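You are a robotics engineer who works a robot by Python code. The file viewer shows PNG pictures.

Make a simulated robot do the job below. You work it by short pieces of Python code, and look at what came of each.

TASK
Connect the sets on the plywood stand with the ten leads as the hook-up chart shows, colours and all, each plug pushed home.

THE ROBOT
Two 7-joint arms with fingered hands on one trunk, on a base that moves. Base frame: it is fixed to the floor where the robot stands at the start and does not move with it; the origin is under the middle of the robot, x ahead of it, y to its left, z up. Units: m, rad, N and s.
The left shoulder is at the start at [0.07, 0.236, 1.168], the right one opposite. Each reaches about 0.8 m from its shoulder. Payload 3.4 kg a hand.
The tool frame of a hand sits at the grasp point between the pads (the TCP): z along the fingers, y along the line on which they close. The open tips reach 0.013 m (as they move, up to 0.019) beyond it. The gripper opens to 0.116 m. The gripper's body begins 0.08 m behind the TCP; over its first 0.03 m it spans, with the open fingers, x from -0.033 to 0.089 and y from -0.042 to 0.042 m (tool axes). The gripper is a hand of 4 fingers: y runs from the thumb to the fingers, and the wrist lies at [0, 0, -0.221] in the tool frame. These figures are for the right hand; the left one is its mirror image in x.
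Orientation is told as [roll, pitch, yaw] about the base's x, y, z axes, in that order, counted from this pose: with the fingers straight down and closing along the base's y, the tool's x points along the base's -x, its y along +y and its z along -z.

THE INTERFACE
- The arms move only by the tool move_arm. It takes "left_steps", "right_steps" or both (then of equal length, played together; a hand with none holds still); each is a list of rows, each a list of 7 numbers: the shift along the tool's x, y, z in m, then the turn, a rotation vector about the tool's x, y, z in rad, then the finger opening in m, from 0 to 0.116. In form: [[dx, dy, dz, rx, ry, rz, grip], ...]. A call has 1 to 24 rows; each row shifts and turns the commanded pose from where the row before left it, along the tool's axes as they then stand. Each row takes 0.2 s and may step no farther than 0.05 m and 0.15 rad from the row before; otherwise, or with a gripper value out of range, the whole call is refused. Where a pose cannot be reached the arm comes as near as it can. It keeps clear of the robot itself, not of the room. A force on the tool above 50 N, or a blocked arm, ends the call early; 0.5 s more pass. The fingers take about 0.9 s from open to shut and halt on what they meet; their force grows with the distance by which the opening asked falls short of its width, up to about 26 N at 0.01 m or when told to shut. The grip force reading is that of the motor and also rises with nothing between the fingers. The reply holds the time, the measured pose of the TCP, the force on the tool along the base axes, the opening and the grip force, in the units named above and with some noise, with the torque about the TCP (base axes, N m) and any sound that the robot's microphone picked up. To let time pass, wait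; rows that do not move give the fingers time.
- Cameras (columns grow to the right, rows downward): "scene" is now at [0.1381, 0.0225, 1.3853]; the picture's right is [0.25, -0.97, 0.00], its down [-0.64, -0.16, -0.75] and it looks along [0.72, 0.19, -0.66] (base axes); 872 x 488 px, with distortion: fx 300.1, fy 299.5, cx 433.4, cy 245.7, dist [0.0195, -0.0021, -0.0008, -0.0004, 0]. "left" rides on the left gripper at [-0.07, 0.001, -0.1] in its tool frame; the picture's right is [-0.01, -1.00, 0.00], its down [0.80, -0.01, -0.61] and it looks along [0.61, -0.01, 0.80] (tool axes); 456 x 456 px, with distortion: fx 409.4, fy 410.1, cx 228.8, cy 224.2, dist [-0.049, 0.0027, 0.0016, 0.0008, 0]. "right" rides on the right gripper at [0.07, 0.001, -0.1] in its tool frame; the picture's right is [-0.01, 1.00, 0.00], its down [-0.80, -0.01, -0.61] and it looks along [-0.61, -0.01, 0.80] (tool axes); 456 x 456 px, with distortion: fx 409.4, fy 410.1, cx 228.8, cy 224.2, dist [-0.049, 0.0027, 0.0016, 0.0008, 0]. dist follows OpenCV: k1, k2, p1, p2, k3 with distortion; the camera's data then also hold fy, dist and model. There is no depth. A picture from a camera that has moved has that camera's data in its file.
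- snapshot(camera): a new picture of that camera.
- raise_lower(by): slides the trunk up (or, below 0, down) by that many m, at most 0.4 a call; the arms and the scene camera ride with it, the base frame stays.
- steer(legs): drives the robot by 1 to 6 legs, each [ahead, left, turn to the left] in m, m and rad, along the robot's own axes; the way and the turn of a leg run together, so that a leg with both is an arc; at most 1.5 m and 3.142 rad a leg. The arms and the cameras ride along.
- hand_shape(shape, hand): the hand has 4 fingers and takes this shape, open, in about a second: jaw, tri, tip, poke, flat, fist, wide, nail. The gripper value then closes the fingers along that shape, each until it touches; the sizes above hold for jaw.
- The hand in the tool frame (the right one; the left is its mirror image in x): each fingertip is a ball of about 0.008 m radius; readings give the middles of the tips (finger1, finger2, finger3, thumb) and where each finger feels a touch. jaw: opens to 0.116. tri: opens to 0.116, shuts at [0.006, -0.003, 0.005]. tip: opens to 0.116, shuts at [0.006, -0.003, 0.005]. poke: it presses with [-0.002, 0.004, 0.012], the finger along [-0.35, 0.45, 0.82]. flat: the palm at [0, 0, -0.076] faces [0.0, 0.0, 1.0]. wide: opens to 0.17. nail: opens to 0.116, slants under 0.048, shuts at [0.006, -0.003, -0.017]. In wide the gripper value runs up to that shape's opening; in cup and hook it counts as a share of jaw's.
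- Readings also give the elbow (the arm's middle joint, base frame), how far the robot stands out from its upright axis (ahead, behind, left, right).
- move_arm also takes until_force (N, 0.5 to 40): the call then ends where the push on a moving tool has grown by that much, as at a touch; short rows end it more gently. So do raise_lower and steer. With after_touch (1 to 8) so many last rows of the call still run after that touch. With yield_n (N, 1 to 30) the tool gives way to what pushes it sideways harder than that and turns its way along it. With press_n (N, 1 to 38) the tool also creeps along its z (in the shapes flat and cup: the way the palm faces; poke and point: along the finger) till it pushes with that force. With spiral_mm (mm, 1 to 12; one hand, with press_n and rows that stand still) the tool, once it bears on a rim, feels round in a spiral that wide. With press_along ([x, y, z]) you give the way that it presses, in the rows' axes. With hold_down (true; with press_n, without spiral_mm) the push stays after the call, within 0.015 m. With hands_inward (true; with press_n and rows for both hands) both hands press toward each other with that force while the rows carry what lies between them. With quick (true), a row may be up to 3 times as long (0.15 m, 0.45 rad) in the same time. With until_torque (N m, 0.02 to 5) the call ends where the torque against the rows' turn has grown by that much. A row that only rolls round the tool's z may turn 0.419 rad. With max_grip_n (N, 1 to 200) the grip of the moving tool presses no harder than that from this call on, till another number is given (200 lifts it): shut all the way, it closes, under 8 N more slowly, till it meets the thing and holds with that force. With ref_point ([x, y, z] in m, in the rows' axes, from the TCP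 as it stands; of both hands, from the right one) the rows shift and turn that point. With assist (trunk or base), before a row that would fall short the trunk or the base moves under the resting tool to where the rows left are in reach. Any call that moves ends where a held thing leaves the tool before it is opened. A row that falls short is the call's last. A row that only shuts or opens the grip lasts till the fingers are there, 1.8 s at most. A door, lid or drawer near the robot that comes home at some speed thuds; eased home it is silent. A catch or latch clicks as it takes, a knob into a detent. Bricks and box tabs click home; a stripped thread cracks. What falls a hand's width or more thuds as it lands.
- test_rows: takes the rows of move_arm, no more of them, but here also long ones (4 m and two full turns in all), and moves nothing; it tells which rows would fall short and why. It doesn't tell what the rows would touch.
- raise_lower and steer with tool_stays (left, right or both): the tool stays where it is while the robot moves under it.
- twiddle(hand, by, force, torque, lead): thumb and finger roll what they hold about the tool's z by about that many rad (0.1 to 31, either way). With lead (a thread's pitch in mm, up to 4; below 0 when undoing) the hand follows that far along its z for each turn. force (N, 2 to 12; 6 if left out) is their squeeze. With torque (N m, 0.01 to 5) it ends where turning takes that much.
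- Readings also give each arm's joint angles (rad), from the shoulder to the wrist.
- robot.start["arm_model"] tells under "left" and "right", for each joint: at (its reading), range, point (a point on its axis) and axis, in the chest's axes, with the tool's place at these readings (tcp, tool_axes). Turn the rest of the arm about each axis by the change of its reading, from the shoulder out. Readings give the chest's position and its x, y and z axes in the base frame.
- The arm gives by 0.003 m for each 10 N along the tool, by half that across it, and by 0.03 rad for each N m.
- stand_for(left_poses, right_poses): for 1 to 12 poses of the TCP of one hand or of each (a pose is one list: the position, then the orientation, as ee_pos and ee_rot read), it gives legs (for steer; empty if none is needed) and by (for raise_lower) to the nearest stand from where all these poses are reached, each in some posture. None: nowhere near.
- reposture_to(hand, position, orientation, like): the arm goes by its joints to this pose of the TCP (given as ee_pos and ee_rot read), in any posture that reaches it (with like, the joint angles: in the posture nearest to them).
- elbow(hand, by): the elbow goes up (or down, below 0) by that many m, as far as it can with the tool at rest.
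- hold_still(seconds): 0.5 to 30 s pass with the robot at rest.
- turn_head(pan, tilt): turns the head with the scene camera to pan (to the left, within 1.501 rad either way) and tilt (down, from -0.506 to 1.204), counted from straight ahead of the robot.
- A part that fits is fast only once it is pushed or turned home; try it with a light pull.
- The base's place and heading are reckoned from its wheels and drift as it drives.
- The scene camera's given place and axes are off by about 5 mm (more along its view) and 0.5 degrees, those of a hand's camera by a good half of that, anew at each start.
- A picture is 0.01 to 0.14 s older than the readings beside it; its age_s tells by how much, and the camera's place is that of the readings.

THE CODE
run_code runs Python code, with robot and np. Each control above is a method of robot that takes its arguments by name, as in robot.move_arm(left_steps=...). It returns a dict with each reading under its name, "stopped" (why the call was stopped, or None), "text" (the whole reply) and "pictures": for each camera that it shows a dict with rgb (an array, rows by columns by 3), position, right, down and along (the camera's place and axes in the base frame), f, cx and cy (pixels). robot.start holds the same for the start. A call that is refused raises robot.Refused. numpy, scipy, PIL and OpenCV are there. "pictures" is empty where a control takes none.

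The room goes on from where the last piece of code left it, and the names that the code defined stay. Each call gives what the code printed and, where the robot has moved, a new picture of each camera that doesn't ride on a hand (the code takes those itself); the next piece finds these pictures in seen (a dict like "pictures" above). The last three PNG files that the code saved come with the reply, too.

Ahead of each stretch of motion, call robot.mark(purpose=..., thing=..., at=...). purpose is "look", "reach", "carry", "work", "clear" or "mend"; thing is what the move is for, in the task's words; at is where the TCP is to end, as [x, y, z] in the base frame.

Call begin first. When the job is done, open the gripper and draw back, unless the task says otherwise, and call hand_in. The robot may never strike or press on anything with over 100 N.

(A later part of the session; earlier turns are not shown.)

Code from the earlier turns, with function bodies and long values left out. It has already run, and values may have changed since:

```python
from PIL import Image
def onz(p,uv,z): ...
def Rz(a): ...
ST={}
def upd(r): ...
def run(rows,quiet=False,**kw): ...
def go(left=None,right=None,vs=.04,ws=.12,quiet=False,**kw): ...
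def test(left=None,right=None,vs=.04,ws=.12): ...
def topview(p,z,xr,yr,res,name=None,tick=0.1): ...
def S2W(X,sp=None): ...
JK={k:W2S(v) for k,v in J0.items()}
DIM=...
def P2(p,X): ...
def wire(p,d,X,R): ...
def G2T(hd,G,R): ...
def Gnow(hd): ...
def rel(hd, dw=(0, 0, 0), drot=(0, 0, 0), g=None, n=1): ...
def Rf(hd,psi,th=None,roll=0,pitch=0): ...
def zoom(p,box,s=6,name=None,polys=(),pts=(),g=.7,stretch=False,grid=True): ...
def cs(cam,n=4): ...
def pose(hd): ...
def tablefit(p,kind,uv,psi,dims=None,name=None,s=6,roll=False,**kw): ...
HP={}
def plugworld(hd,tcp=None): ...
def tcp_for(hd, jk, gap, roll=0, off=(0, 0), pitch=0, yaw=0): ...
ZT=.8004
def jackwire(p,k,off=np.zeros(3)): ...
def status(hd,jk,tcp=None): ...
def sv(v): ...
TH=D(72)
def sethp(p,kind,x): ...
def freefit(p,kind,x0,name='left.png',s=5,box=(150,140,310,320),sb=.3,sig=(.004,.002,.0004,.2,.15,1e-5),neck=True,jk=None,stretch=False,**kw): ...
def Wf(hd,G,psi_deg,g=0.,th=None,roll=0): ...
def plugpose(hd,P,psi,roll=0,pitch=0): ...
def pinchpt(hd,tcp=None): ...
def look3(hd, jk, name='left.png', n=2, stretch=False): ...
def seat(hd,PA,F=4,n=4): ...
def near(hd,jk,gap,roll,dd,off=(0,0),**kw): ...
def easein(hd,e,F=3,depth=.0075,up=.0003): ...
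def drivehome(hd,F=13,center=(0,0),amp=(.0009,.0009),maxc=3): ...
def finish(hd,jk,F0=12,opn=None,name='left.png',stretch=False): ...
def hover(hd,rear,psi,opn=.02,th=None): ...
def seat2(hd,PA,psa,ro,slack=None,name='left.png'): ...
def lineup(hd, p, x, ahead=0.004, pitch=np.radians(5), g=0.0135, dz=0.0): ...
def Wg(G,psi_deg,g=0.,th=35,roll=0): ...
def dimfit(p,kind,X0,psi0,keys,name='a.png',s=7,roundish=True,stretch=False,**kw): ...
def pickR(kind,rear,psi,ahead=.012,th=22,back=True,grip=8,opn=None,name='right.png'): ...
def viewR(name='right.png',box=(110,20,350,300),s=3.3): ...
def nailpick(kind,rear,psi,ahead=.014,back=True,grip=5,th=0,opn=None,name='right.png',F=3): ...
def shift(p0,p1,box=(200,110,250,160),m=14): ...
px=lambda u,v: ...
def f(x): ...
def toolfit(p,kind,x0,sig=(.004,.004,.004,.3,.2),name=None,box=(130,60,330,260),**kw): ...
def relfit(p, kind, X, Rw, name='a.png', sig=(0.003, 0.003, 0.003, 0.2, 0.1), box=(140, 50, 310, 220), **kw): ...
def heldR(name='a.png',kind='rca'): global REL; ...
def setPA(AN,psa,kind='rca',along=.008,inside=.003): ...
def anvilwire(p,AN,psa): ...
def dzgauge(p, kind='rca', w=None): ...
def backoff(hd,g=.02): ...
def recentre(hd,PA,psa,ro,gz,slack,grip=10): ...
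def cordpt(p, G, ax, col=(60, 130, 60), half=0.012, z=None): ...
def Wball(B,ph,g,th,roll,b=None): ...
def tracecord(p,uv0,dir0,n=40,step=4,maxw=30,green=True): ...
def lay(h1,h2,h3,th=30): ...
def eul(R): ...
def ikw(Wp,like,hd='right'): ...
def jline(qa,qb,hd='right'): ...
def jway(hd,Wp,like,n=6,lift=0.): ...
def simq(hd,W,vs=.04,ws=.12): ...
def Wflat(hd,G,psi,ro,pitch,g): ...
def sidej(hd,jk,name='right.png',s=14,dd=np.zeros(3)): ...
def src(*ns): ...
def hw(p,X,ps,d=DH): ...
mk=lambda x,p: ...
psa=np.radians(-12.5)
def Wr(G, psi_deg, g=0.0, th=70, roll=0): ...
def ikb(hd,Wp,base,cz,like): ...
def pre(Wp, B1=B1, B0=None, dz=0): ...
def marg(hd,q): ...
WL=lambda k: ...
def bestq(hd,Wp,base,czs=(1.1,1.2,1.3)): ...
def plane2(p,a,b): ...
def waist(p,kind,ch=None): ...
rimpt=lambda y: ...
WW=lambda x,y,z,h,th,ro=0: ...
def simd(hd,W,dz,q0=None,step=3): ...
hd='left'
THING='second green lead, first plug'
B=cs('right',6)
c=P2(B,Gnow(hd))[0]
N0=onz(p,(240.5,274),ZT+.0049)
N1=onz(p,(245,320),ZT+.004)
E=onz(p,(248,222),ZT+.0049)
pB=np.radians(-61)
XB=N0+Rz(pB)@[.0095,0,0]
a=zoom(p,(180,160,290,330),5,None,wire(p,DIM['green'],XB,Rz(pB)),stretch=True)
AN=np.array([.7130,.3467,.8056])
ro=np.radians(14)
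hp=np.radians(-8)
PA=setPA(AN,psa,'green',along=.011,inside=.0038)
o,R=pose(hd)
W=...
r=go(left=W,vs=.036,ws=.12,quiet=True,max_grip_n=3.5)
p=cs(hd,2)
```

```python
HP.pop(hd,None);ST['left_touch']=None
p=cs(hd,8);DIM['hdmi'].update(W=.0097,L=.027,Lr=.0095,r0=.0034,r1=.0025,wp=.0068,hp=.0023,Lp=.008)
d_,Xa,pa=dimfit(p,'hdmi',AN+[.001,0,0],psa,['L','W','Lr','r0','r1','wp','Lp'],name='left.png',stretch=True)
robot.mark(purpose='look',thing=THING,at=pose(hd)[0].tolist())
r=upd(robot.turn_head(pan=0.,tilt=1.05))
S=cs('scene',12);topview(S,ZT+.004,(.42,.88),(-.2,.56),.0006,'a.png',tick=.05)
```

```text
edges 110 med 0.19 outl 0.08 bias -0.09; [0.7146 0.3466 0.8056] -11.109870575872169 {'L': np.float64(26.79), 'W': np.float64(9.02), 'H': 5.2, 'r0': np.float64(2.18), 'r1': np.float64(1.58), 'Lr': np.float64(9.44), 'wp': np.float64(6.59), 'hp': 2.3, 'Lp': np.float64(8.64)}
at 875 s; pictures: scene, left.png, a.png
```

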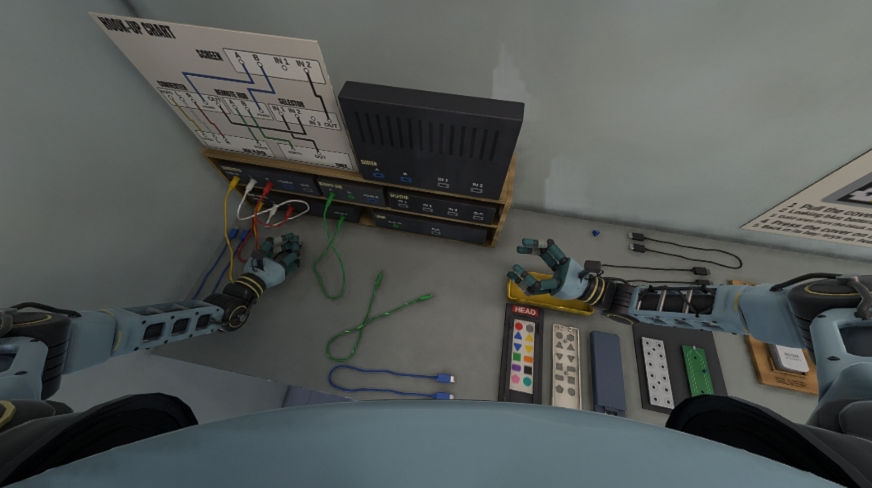

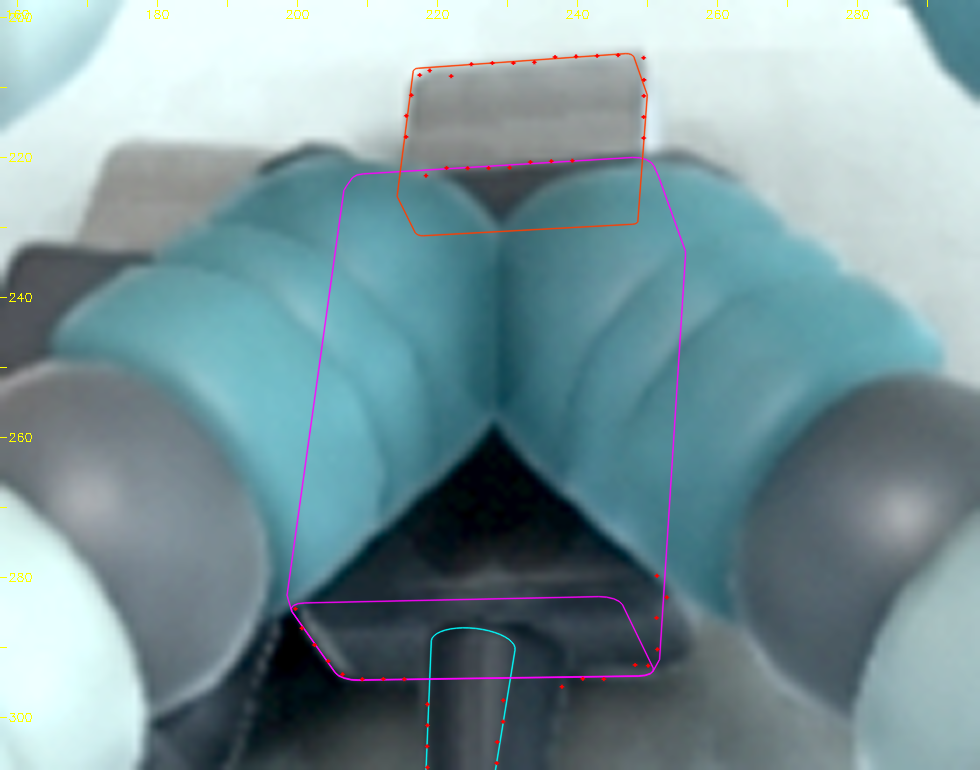

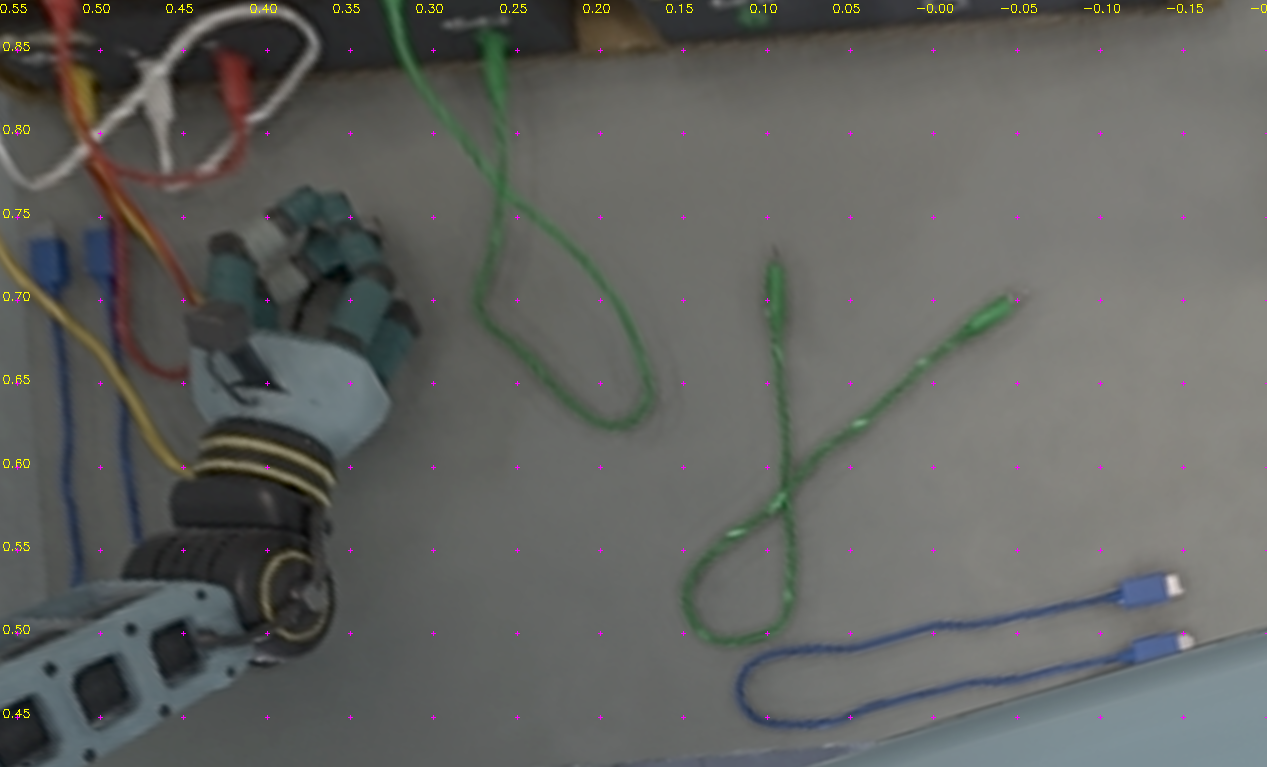

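```python
DIM['hdmi'].update(W=.0097,L=.0268,Lr=.0095,r0=.0034,r1=.0025,wp=.0068,hp=.0023,Lp=.0086)
XB,pB=tablefit(S,'green',P2(S,[.686,-.022,ZT+.005])[0],np.radians(-58),wins=(2,1.5,1.5))
XA,pA=tablefit(S,'green',P2(S,[.692,.095,ZT+.005])[0],np.radians(2),wins=(2,1.5,1.5))
DIM['usb'].update(W=.0088,H=.0046,L=.027,Lp=.009,r0=.0032,r1=.0023)
XU,pU=tablefit(S,'usb',P2(S,[.522,-.112,ZT+.005])[0],np.radians(-80),wins=(2,1.5,1.5),usepin=True)
c=P2(S,XU)[0];zoom(S,(c[0]-15,c[1]-12,c[0]+35,c[1]+25),20,'a.png',wire(S,DIM['usb'],XU,Rz(pU)))
Wh=hover(hd,XB,pB,opn=.0175,th=71)
W=[Wf(hd,[.68,.31,.86],-12,.0175,72),Wf(hd,[.655,.17,.875],-28,.0175,72),Wh]
PU=XU*[1,1,0]+Rz(pU)@[.011,.005,0]+[0,0,ZT+.0142]
W2=[Wflat(hd,PU,pU,np.radians(-14),np.radians(3),0)]
simd(hd,W+W2,0);r=test(left=W+W2)
```

```text
edges 20 med 0.27 outl 0.05 bias 0.35; green rear [ 0.6823 -0.022   0.8053] psi -56.0
edges 19 med 0.17 outl 0.00 bias 0.36; green rear [0.6919 0.0938 0.8053] psi 2.4
edges 41 med 0.26 outl 0.02 bias 0.10; usb rear [ 0.523  -0.1126  0.805 ] psi -78.6
[0.68 0.31 0.86] [ 0.73  1.19 -1.89  1.39 -1.92 -0.81 -1.54] 0.000 [0.35 0.35 1.22]
[0.655 0.17  0.875] [ 0.73  1.21 -1.92  1.7  -2.02 -0.7  -1.75] 0.000 [0.34 0.35 1.23]
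[ 0.678 -0.015  0.83 ] [ 0.85  0.73 -2.06  1.48 -2.29 -0.56 -1.58] 0.000 [0.45 0.29 1.17]
[ 0.53  -0.122  0.815] [ 0.85  0.51 -2.32  1.47 -2.48 -0.68 -1.36] 0.000 [0.48 0.25 1.15]
17 rows: every row is in reach
left fingertips at the last pose, as now bent (base frame): [[0.548, -0.13, 0.849], [0.538, -0.121, 0.814], [0.525, -0.123, 0.817], [0.536, -0.132, 0.852]]
at 875 s; pictures: scene, a.png
```

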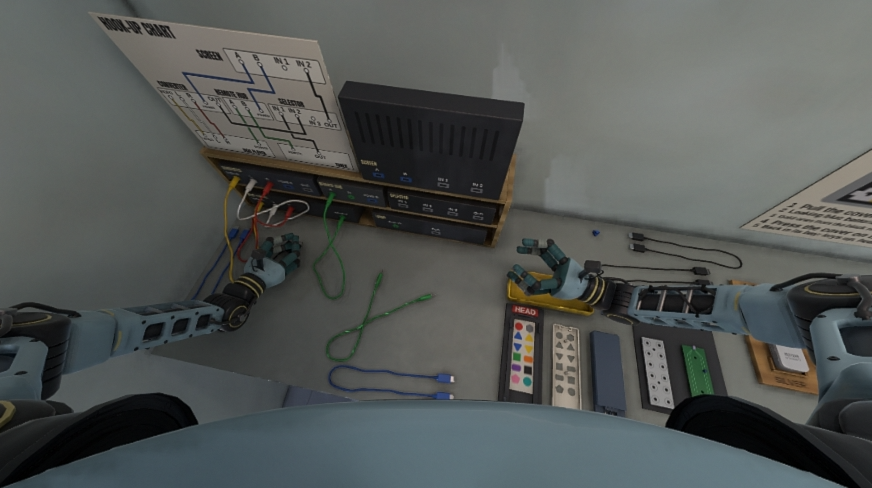

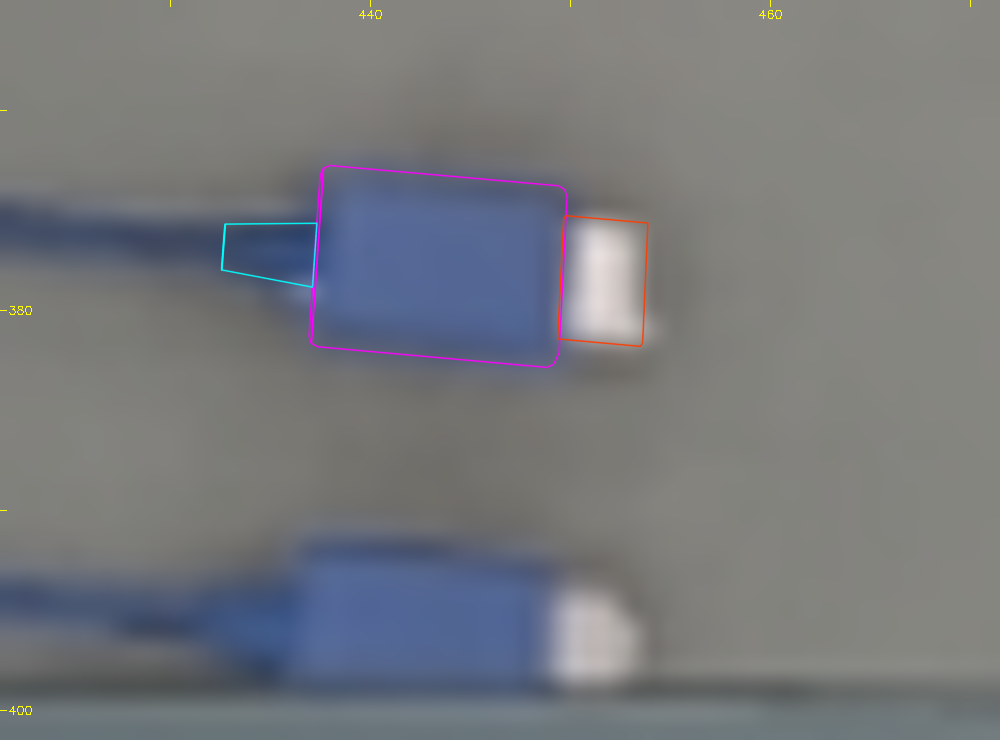

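```python
robot.mark(purpose='mend',thing=THING,at=Wh[0].tolist())
r=go(left=W,vs=.04,ws=.12,quiet=True)
p=cs(hd,4);X1,p1=tablefit(p,'green',P2(p,XB)[0],pB,name='left.png',wins=(12,9,7,5,3,2,1.5))
def pick3(hd,kind,rear,psi,ahead=.005,opn=None,grip=5,th=71,lat=-.0008,F=5,name=None,stretch=False):
    d=DIM[kind];w=2*d.get('R',d.get('W'));opn=opn or w+.005;name=name or hd+'.png'
    Rp=Rf(hd,psi,np.radians(th));G=rear+Rz(psi)@[ahead,lat,0];G[2]=ZT+.0085
    robot.mark(purpose='reach',thing=THING,at=G2T(hd,G,Rp).tolist())
    r=go(**{hd:[(G2T(hd,G+Rz(psi)@[-.002,0,.009],Rp),Rp,opn),(G2T(hd,G+[0,0,.0008],Rp),Rp,opn)]},vs=.007,ws=.06,until_force=5,quiet=True)
    e=G-Gnow(hd);e[2]=0;print('off',np.round(Rz(-psi)@e*1e3,1),end=' ')
    dn=(pose(hd)[1].T@[0,0,-1.]).tolist()
    r=run({hd:rel(hd,e if np.linalg.norm(e)>.001 else e*0,g=opn)+[[0,0,0,0,0,0,opn]]*2+[[0,0,0,0,0,0,0.]]*2},press_n=F,press_along=dn,max_grip_n=grip,quiet=True)
    p=cs(hd,3);print('G',Gnow(hd),r[hd+'_wrist_force'],r.get(hd+'_touch'),r[hd+'_fingertips'],r['t'])
    hh=d.get('R',d.get('H'));x=freefit(p,kind,[ahead,0,hh-.0075,0,np.radians(th)-TH,0],sig=(.004,.002,.0003,.1,.01),name=name,stretch=stretch,usepin=True,neck=False);sethp(p,kind,x);return p
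```

```text
edges 117 med 0.27 outl 0.01 bias -0.11; green rear [ 0.6828 -0.0238  0.8053] psi -54.5
at 878 s; pictures: scene, left.png
```

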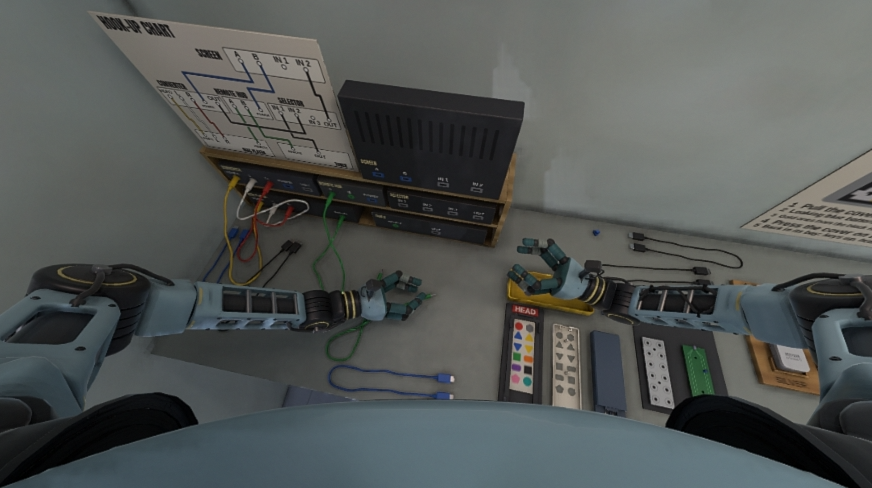

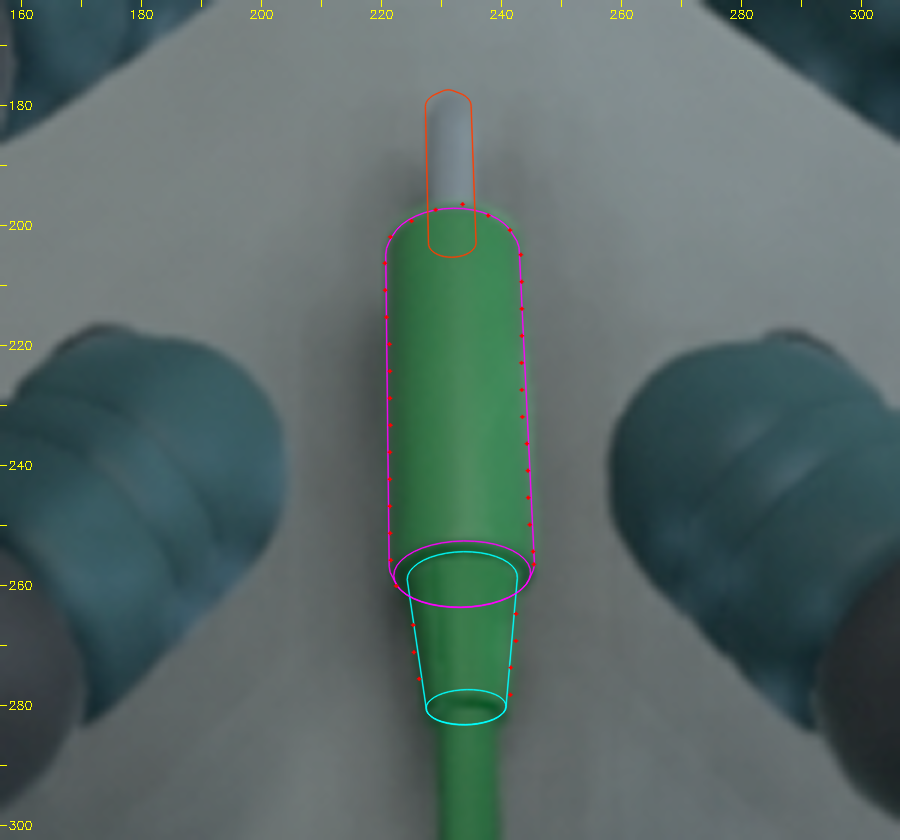

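```python
if np.linalg.norm(X1-XB)<.008 and abs(p1-pB)<.15:
    p=pick3(hd,'green',X1,p1,grip=5);dz=dzgauge(p,'green')
```

```text
off [-1.   0.8  0. ] G [ 0.6854 -0.0287  0.808 ] [0.8, 0.6, 5.9] [None, [0.0218, 0.0096, 0.0103], [0.0199, -0.0043, 0.005], None] [[-0.0192, 0.0059, 0.0043], [0.0192, 0.0111, 0.006], [0.0188, -0.0096, 0.0044], [-0.019, -0.0062, 0.004]] 882.0
edges 112 med 0.28 outl 0.04 bias -0.05; left green ahead,left,dz mm [ 5.85  0.88 -2.56] ypr [-2.3 -1.1 -0. ]
waist 18.8 half-gap 10.35 -> dz -0.4 touch [None, [0.0218, 0.0096, 0.0103], [0.0199, -0.0043, 0.005], None]
at 882 s; pictures: scene, left.png
```

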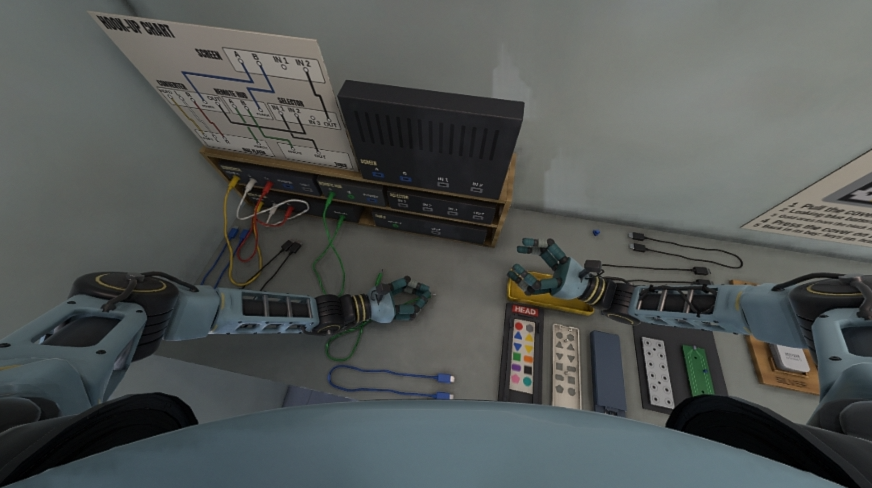

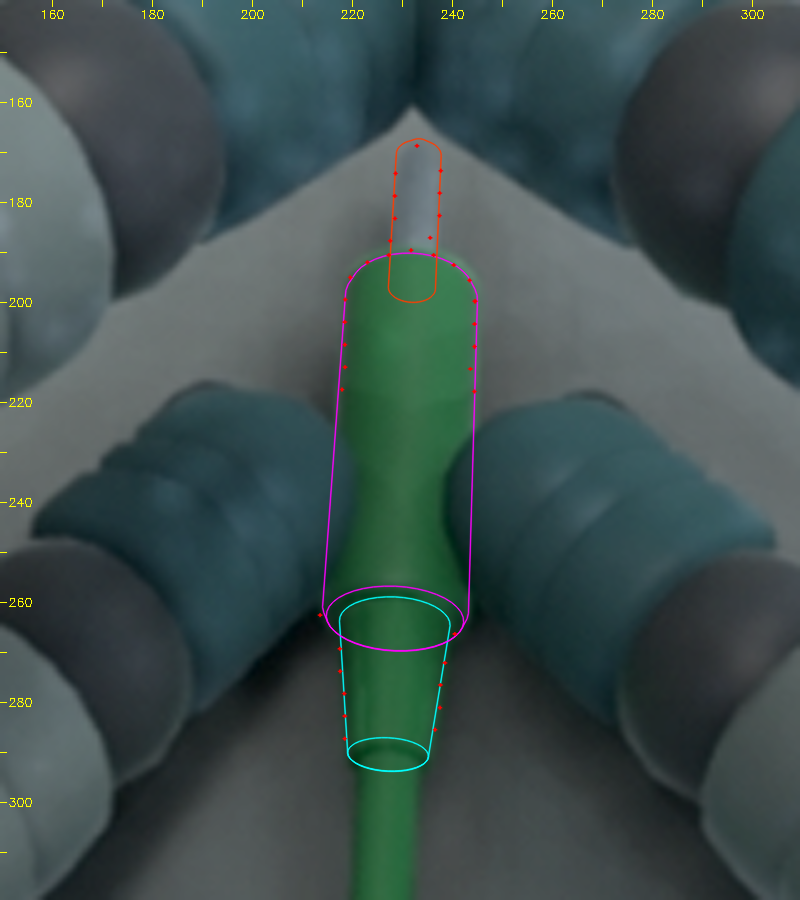

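```python
XU=XU+[.0005,-.0015,0];rU=np.radians(-14)
PU=XU*[1,1,0]+Rz(pU)@[.012,.0052,0]+[0,0,ZT+.0142];o,R=pose(hd)
W=[(o+[-.003,-.003,.008],R,0.),plugpose(hd,[.61,-.085,.8135],np.radians(-68),rU*.4)+(0.,),plugpose(hd,PU+[.022,.002,.004],pU+.03,rU)+(0.,),plugpose(hd,PU+[0,0,.0035],pU,rU)+(0.,)]
robot.mark(purpose='carry',thing=THING,at=W[-1][0].tolist())
r=go(left=W,vs=.028,ws=.1,quiet=True,max_grip_n=4);print(Gnow(hd),r['left_wrist_force'],r.get('left_touch'),np.round((PU-pinchpt(hd))@Rz(pU)*1e3,1))
p=cs(hd,3);dzgauge(p,'green')
im=zoom(p,(130,150,350,380),4.2,'left.png',wire(p,DIM['usb'],XU,Rz(pU))+wire(p,DIM['green'],*plugworld(hd,p['tcp'])[:2])[:1],stretch=True)
```

```text
[ 0.5318 -0.1244  0.8188] [-0.8, 0.7, 0.2] [None, [0.0205, 0.0055, 0.0059], [0.0203, -0.004, 0.0066], None] [ 0.3 -1.1 -1.5]
waist 17.5 half-gap 10.25 -> dz -0.9 touch [None, [0.0205, 0.0055, 0.0059], [0.0203, -0.004, 0.0066], None]
at 884 s; pictures: scene, left.png
```

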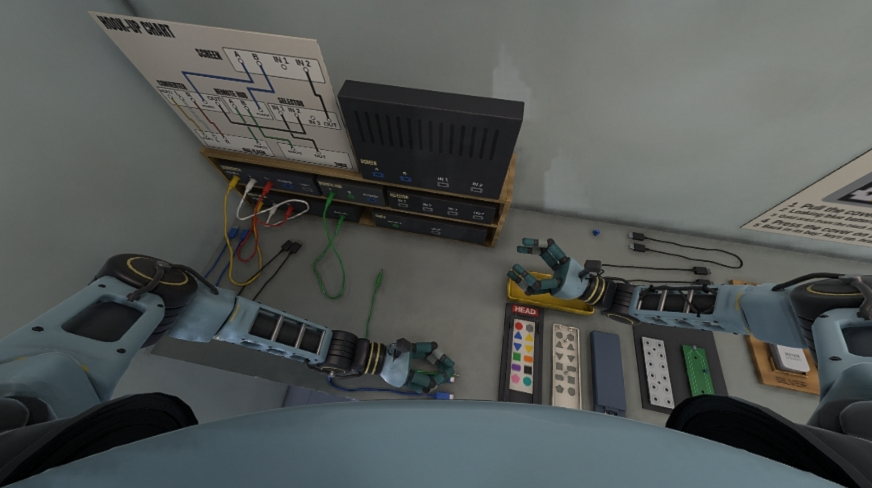

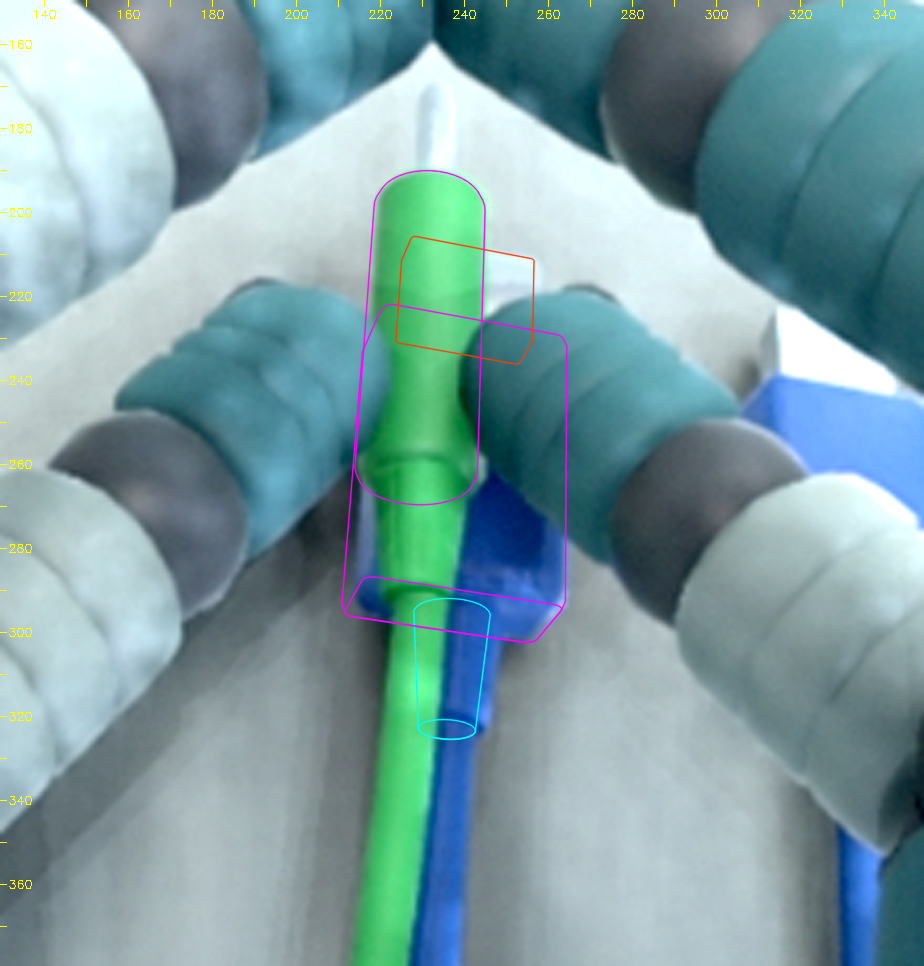

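```python
G0=Gnow(hd);robot.mark(purpose='work',thing=THING,at=(pose(hd)[0]-[0,0,.005]).tolist())
Wt=Wflat(hd,G0+Rz(pU)@[0,-.0022,-.0002],pU,rU,np.radians(3),0.)
r=go(left=[Wt],vs=.002,ws=.03,quiet=True);print(np.round((Gnow(hd)-G0)@Rz(pU)*1e3,1))
e=Rz(pU)[:,1]*(-.0022-(Gnow(hd)-G0)@Rz(pU)[:,1])
r=run({hd:rel(hd,e*.7)+rel(hd,(0,0,-.0075),n=8)},until_force=6,max_grip_n=2.5,quiet=True);print(Gnow(hd),np.round((Gnow(hd)-G0)@Rz(pU)*1e3,1),r['left_wrist_force'],r.get('left_touch'))
p=cs(hd,4);dzgauge(p,'green');x=freefit(p,'green',[.005,0.0005,0,0.,np.radians(3)],sig=(.003,.002,.0004,.25,.03),sb=.4,usepin=True,neck=False);sethp(p,'green',x)
```

```text
[ 1.1 -4.1  1.9]
[ 0.5288 -0.123   0.8131] [-2.  -2.7 -5.7] [1.0, -0.8, 3.6] [None, [0.0202, 0.0054, 0.0054], [0.0218, -0.0084, 0.0062], None]
waist 25.8 half-gap 10.45 -> dz 2.5 touch [None, [0.0202, 0.0054, 0.0054], [0.0218, -0.0084, 0.0062], None]
edges 106 med 0.26 outl 0.08 bias -0.10; left green ahead,left,dz mm [ 3.89 -0.13  0.02] ypr [-1.7  2.2  0. ]
at 888 s; pictures: scene, left.png
```

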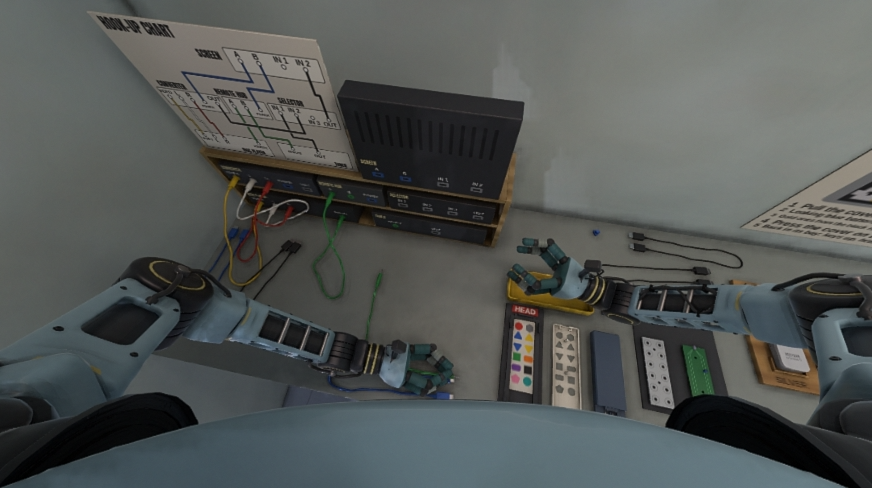

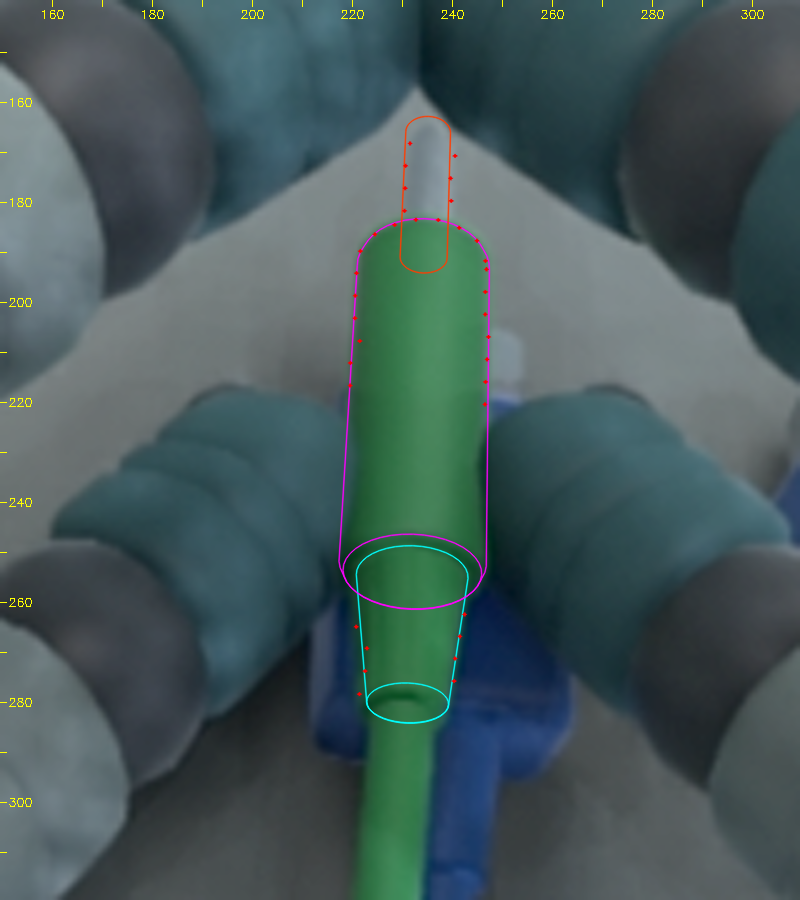

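```python
r=run({hd:rel(hd,(0,0,.0008))+[[0,0,0,0,0,0,0.]]},max_grip_n=10,quiet=True);print(Gnow(hd),r['left_wrist_force'],r['left_gripper_force'])
p=cs(hd,4);dzgauge(p,'green');x=freefit(p,'green',[.004,0.0,0.001,-.02,np.radians(3)],sig=(.003,.002,.0003,.25,.02),sb=.4,usepin=True,neck=False,name='a.png');sethp(p,'green',x)
jk='hubB';RO=np.radians(3);o,R=pose(hd);pt,Rt=tcp_for(hd,jk,.005,roll=RO,off=(0,.006))
W=[(o+[.003,.003,.02],R,0.),plugpose(hd,[.62,-.02,.875],np.radians(-55),np.radians(-6))+(0.,),plugpose(hd,[.72,.13,.93],np.radians(-12),0)+(0.,),(pt+sv([-.02,-.005,0]),Rt,0.),(pt,Rt,0.)]
r=test(left=W,vs=.035,ws=.12);simd(hd,W,0)
def sidej(hd,jk,name=None,s=14,dd=np.zeros(3),bx=(-50,-18,12,18)):
    oc='right' if hd=='left' else 'left';B=cs(oc,12);J=S2W(JK[jk]);c=P2(B,J)[0];box=(c[0]+bx[0],c[1]+bx[1],c[0]+bx[2],c[1]+bx[3])
    pl=wire(B,DIM[HP[hd]['kind']],*plugworld(hd)[:2])[:3]+jackwire(B,jk,dd)[:1]
    im=np.vstack([zoom(B,box,s,None,grid=False,stretch=99.7),zoom(B,box,s,None,pl,grid=False,stretch=99.7)]);Image.fromarray(im).save(name or oc+'.png');return B
if 'every row' in r['text']:
    robot.mark(purpose='carry',thing=THING,at=pt.tolist())
    r=go(left=W,vs=.035,ws=.12,quiet=True);print(r['left_wrist_force'],np.round(r['left_joint angles'],2))
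    p=cs(hd,4);dz=dzgauge(p,'green');x=freefit(p,'green',HP[hd]['f'],sig=(.002,.002,.0003,.1,.03),sb=.4,usepin=True,neck=False,name=None);sethp(p,'green',x);p,e,dd=look3(hd,jk);B=sidej(hd,jk)
```

```text
[ 0.5298 -0.1258  0.8135] [-0.9, -1.3, 2.2] 10.3
waist 21.9 half-gap 8.75 -> dz 2.7 touch [None, [0.018, 0.0044, 0.0041], [0.0193, -0.006, 0.0045], None]
edges 89 med 0.17 outl 0.06 bias -0.35; left green ahead,left,dz mm [ 4.82 -0.91  0.97] ypr [ 2.1  3.3 -0. ]
15 rows: every row is in reach
left fingertips at the last pose, as now bent (base frame): [[0.809, 0.202, 0.978], [0.8, 0.206, 0.941], [0.801, 0.188, 0.939], [0.809, 0.191, 0.977]]
[ 0.533 -0.123  0.834] [ 0.9   0.55 -2.33  1.56 -2.47 -0.64 -1.37] 0.000 [0.48 0.26 1.16]
[ 0.621 -0.02   0.874] [ 0.89  0.9  -2.13  1.72 -2.31 -0.62 -1.58] 0.000 [0.42 0.32 1.19]
[0.72  0.131 0.929] [ 0.62  1.14 -1.67  1.93 -1.35 -0.68 -2.37] 0.000 [0.35 0.34 1.21]
[0.78  0.188 0.942] [ 0.67  1.04 -1.58  1.86 -0.94 -0.81 -2.65] 0.000 [0.38 0.33 1.2 ]
[0.8   0.195 0.942] [ 0.7   1.   -1.57  1.8  -0.92 -0.77 -2.65] 0.000 [0.39 0.33 1.2 ]
[0.2, -0.2, -0.2] [ 0.75  1.02 -1.62  1.8  -0.92 -0.78 -2.62]
waist 25.4 half-gap 8.20 -> dz 4.2 touch [None, [0.0175, 0.005, 0.0045], [0.0171, -0.0053, 0.0042], None]
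edges 75 med 0.27 outl 0.07 bias 0.17; left green ahead,left,dz mm [ 2.53 -0.21  1.03] ypr [-0.1  2.5 -0. ]
tip-jack mm (in,left,up) [-0.73  0.85  5.32] ypr [-2.3 -0.4  3.3]
ring shift px [ 3.58 -3.65] n 13 med 0.19
  by ring [-2.02  2.38  4.67]  if touching: up=2.67
at 892 s; pictures: scene, a.png, left.png, right.png
```

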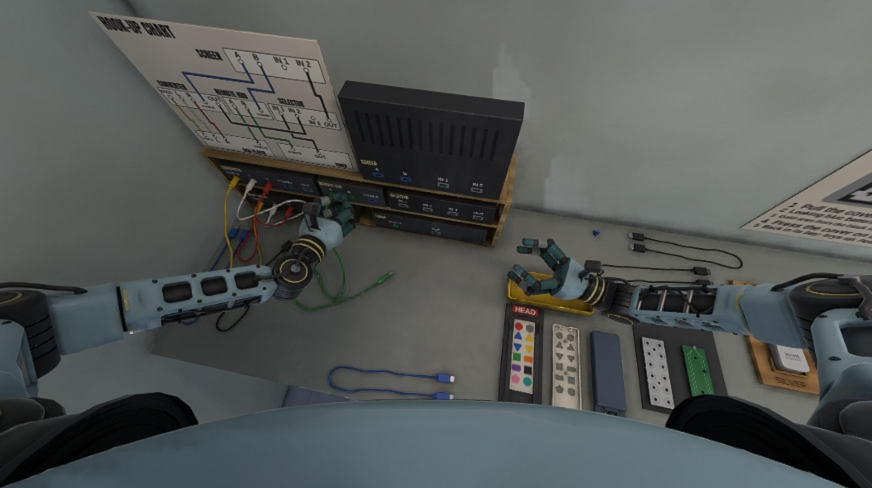

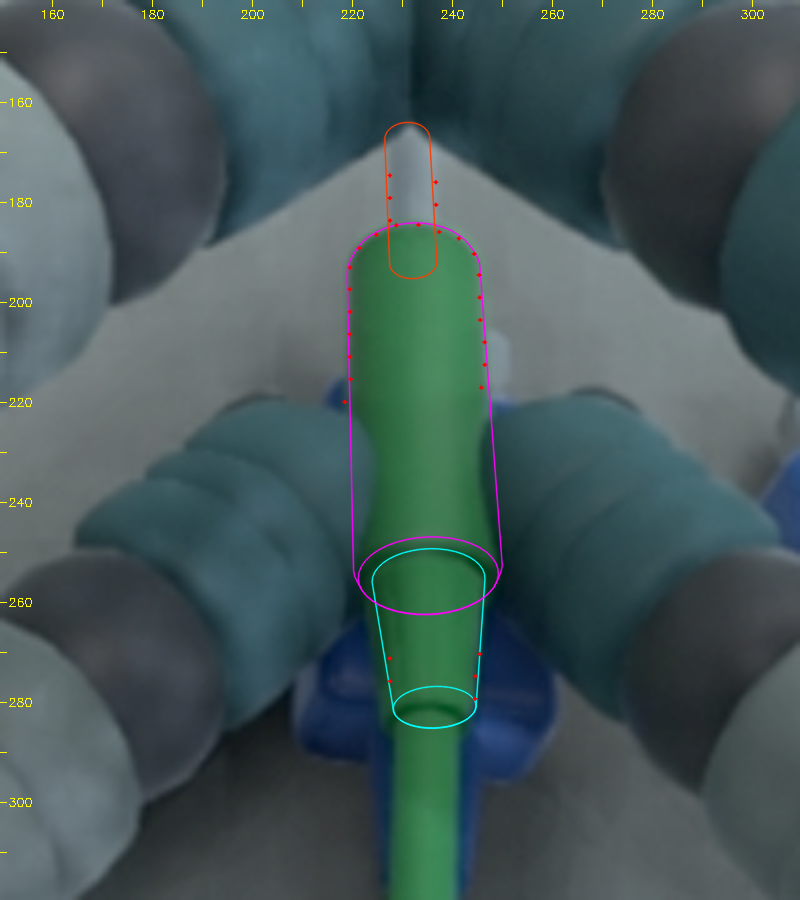

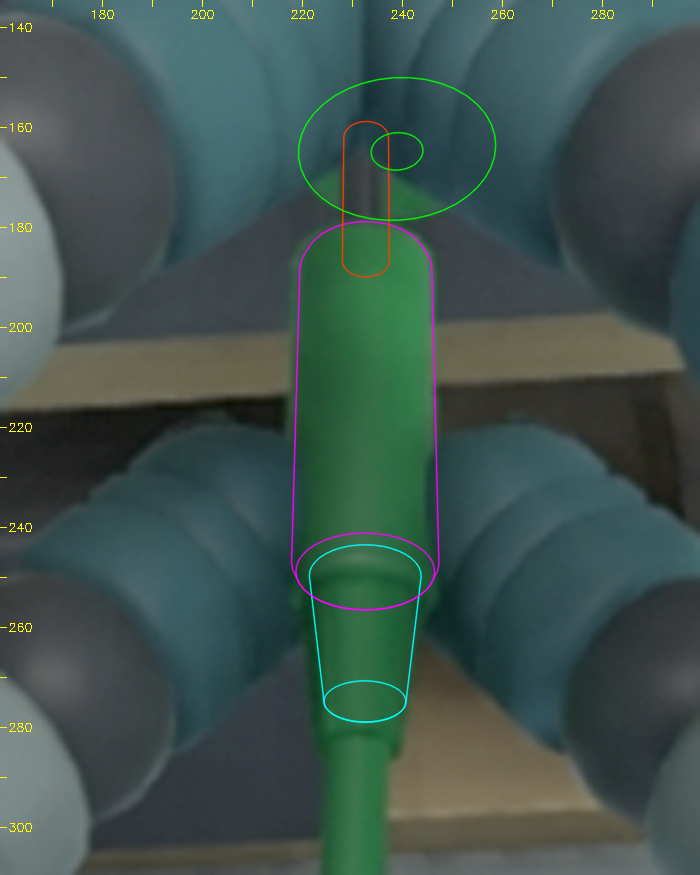

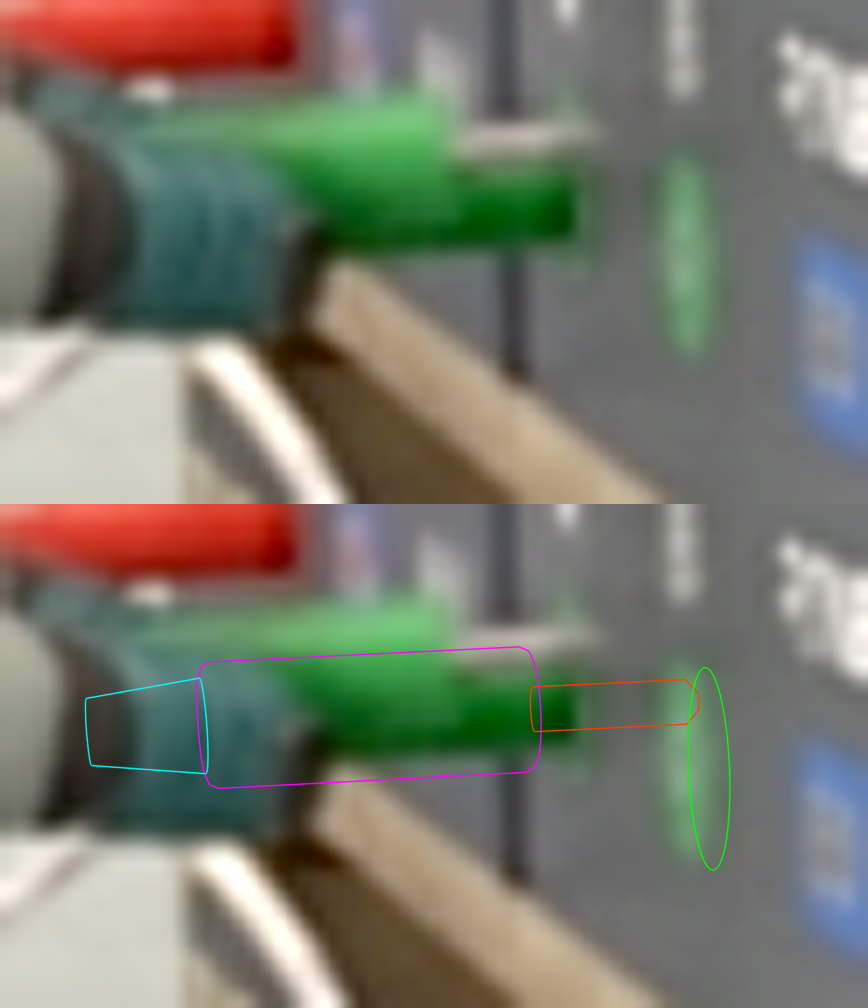

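```python
p=cs(hd,4)
x=freefit(p,'green',[.0068,-.0002,.0047,0,np.radians(0)],sig=(.002,.002,.0003,.1,.02),sb=.4,usepin=True,neck=False,name='a.png');sethp(p,'green',x)
p,e,dd=look3(hd,jk);B=sidej(hd,jk,dd=dd)
```

```text
edges 88 med 0.33 outl 0.10 bias -0.07; left green ahead,left,dz mm [6.51 0.03 4.72] ypr [-0.7 -0.2 -0. ]
tip-jack mm (in,left,up) [-4.97  0.62 10.67] ypr [-3.  -3.1  3.3]
ring shift px [ 3.59 -3.66] n 13 med 0.22
  by ring [-6.27  2.15 10.01]  if touching: up=3.83
at 892 s; pictures: a.png, left.png, right.png
```

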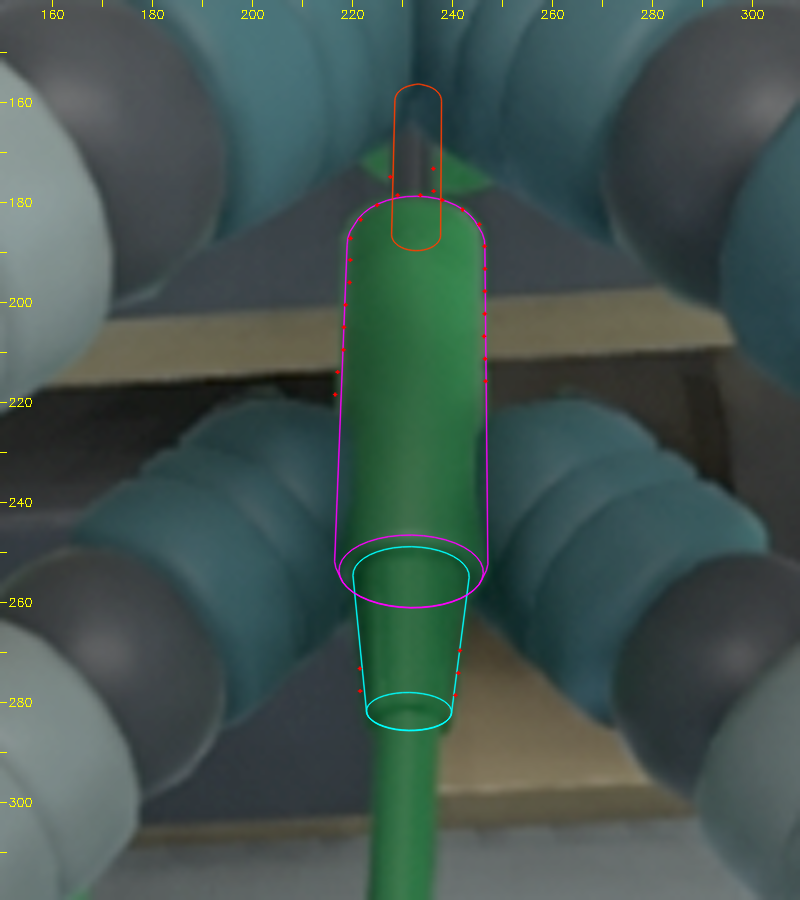

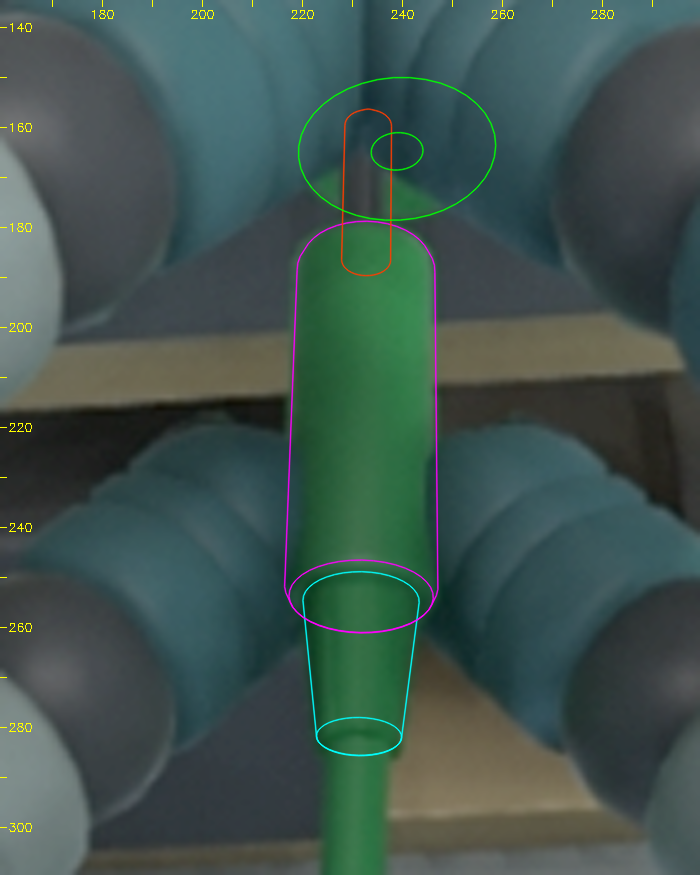

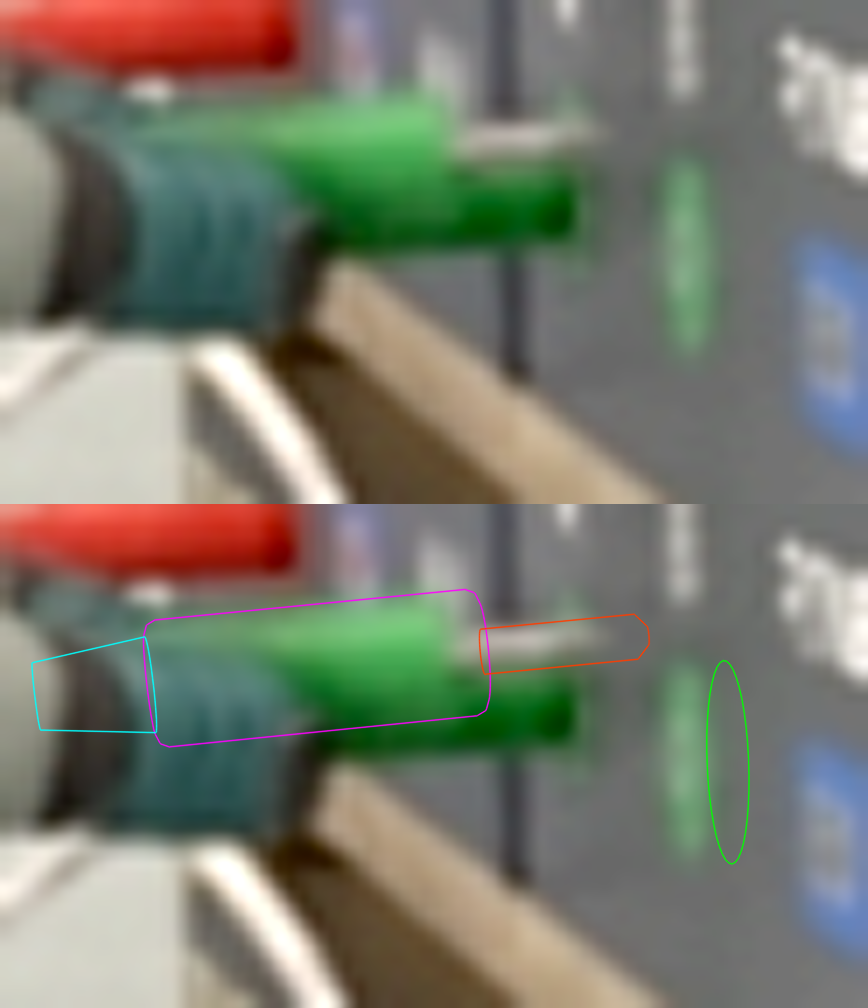

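```python
robot.mark(purpose='work',thing=THING,at=tcp_for(hd,jk,-.014,roll=RO)[0].tolist())
dd0=dd*[.8,.85,.8];pt,Rt=tcp_for(hd,jk,.0025,roll=RO);pt=pt+sv(dd0)
r=go(left=[(pt,Rt,0.)],vs=.005,ws=.03,quiet=True,max_grip_n=5)
p=cs(hd,3);dz=dzgauge(p,'green');x=freefit(p,'green',HP[hd]['f'],sig=(.002,.002,.0003,.1,.02),sb=.4,usepin=True,neck=False,name=None);sethp(p,'green',x)
p,e,dd=look3(hd,jk);print(np.round((status(hd,jk)-dd0)*1e3,1));B=sidej(hd,jk)
```

```text
waist 25.8 half-gap 9.05 -> dz 3.8 touch [None, [0.0166, 0.0052, 0.0039], [0.0169, -0.0039, 0.0039], None]
edges 97 med 0.25 outl 0.08 bias 0.00; left green ahead,left,dz mm [6.3  0.26 4.76] ypr [-2.5 -0.7 -0. ]
tip-jack mm (in,left,up) [-1.94 -2.35  0.39] ypr [-2.  -0.6  3.1]
  by ring [-1.94 -2.35  0.39]  if touching: up=-1.59
tip-jack mm (in,left,up) [-1.94 -2.35  0.39] ypr [-2.  -0.6  3.1]
[-3.  -1.  -0.1]
at 894 s; pictures: scene, left.png, right.png
```

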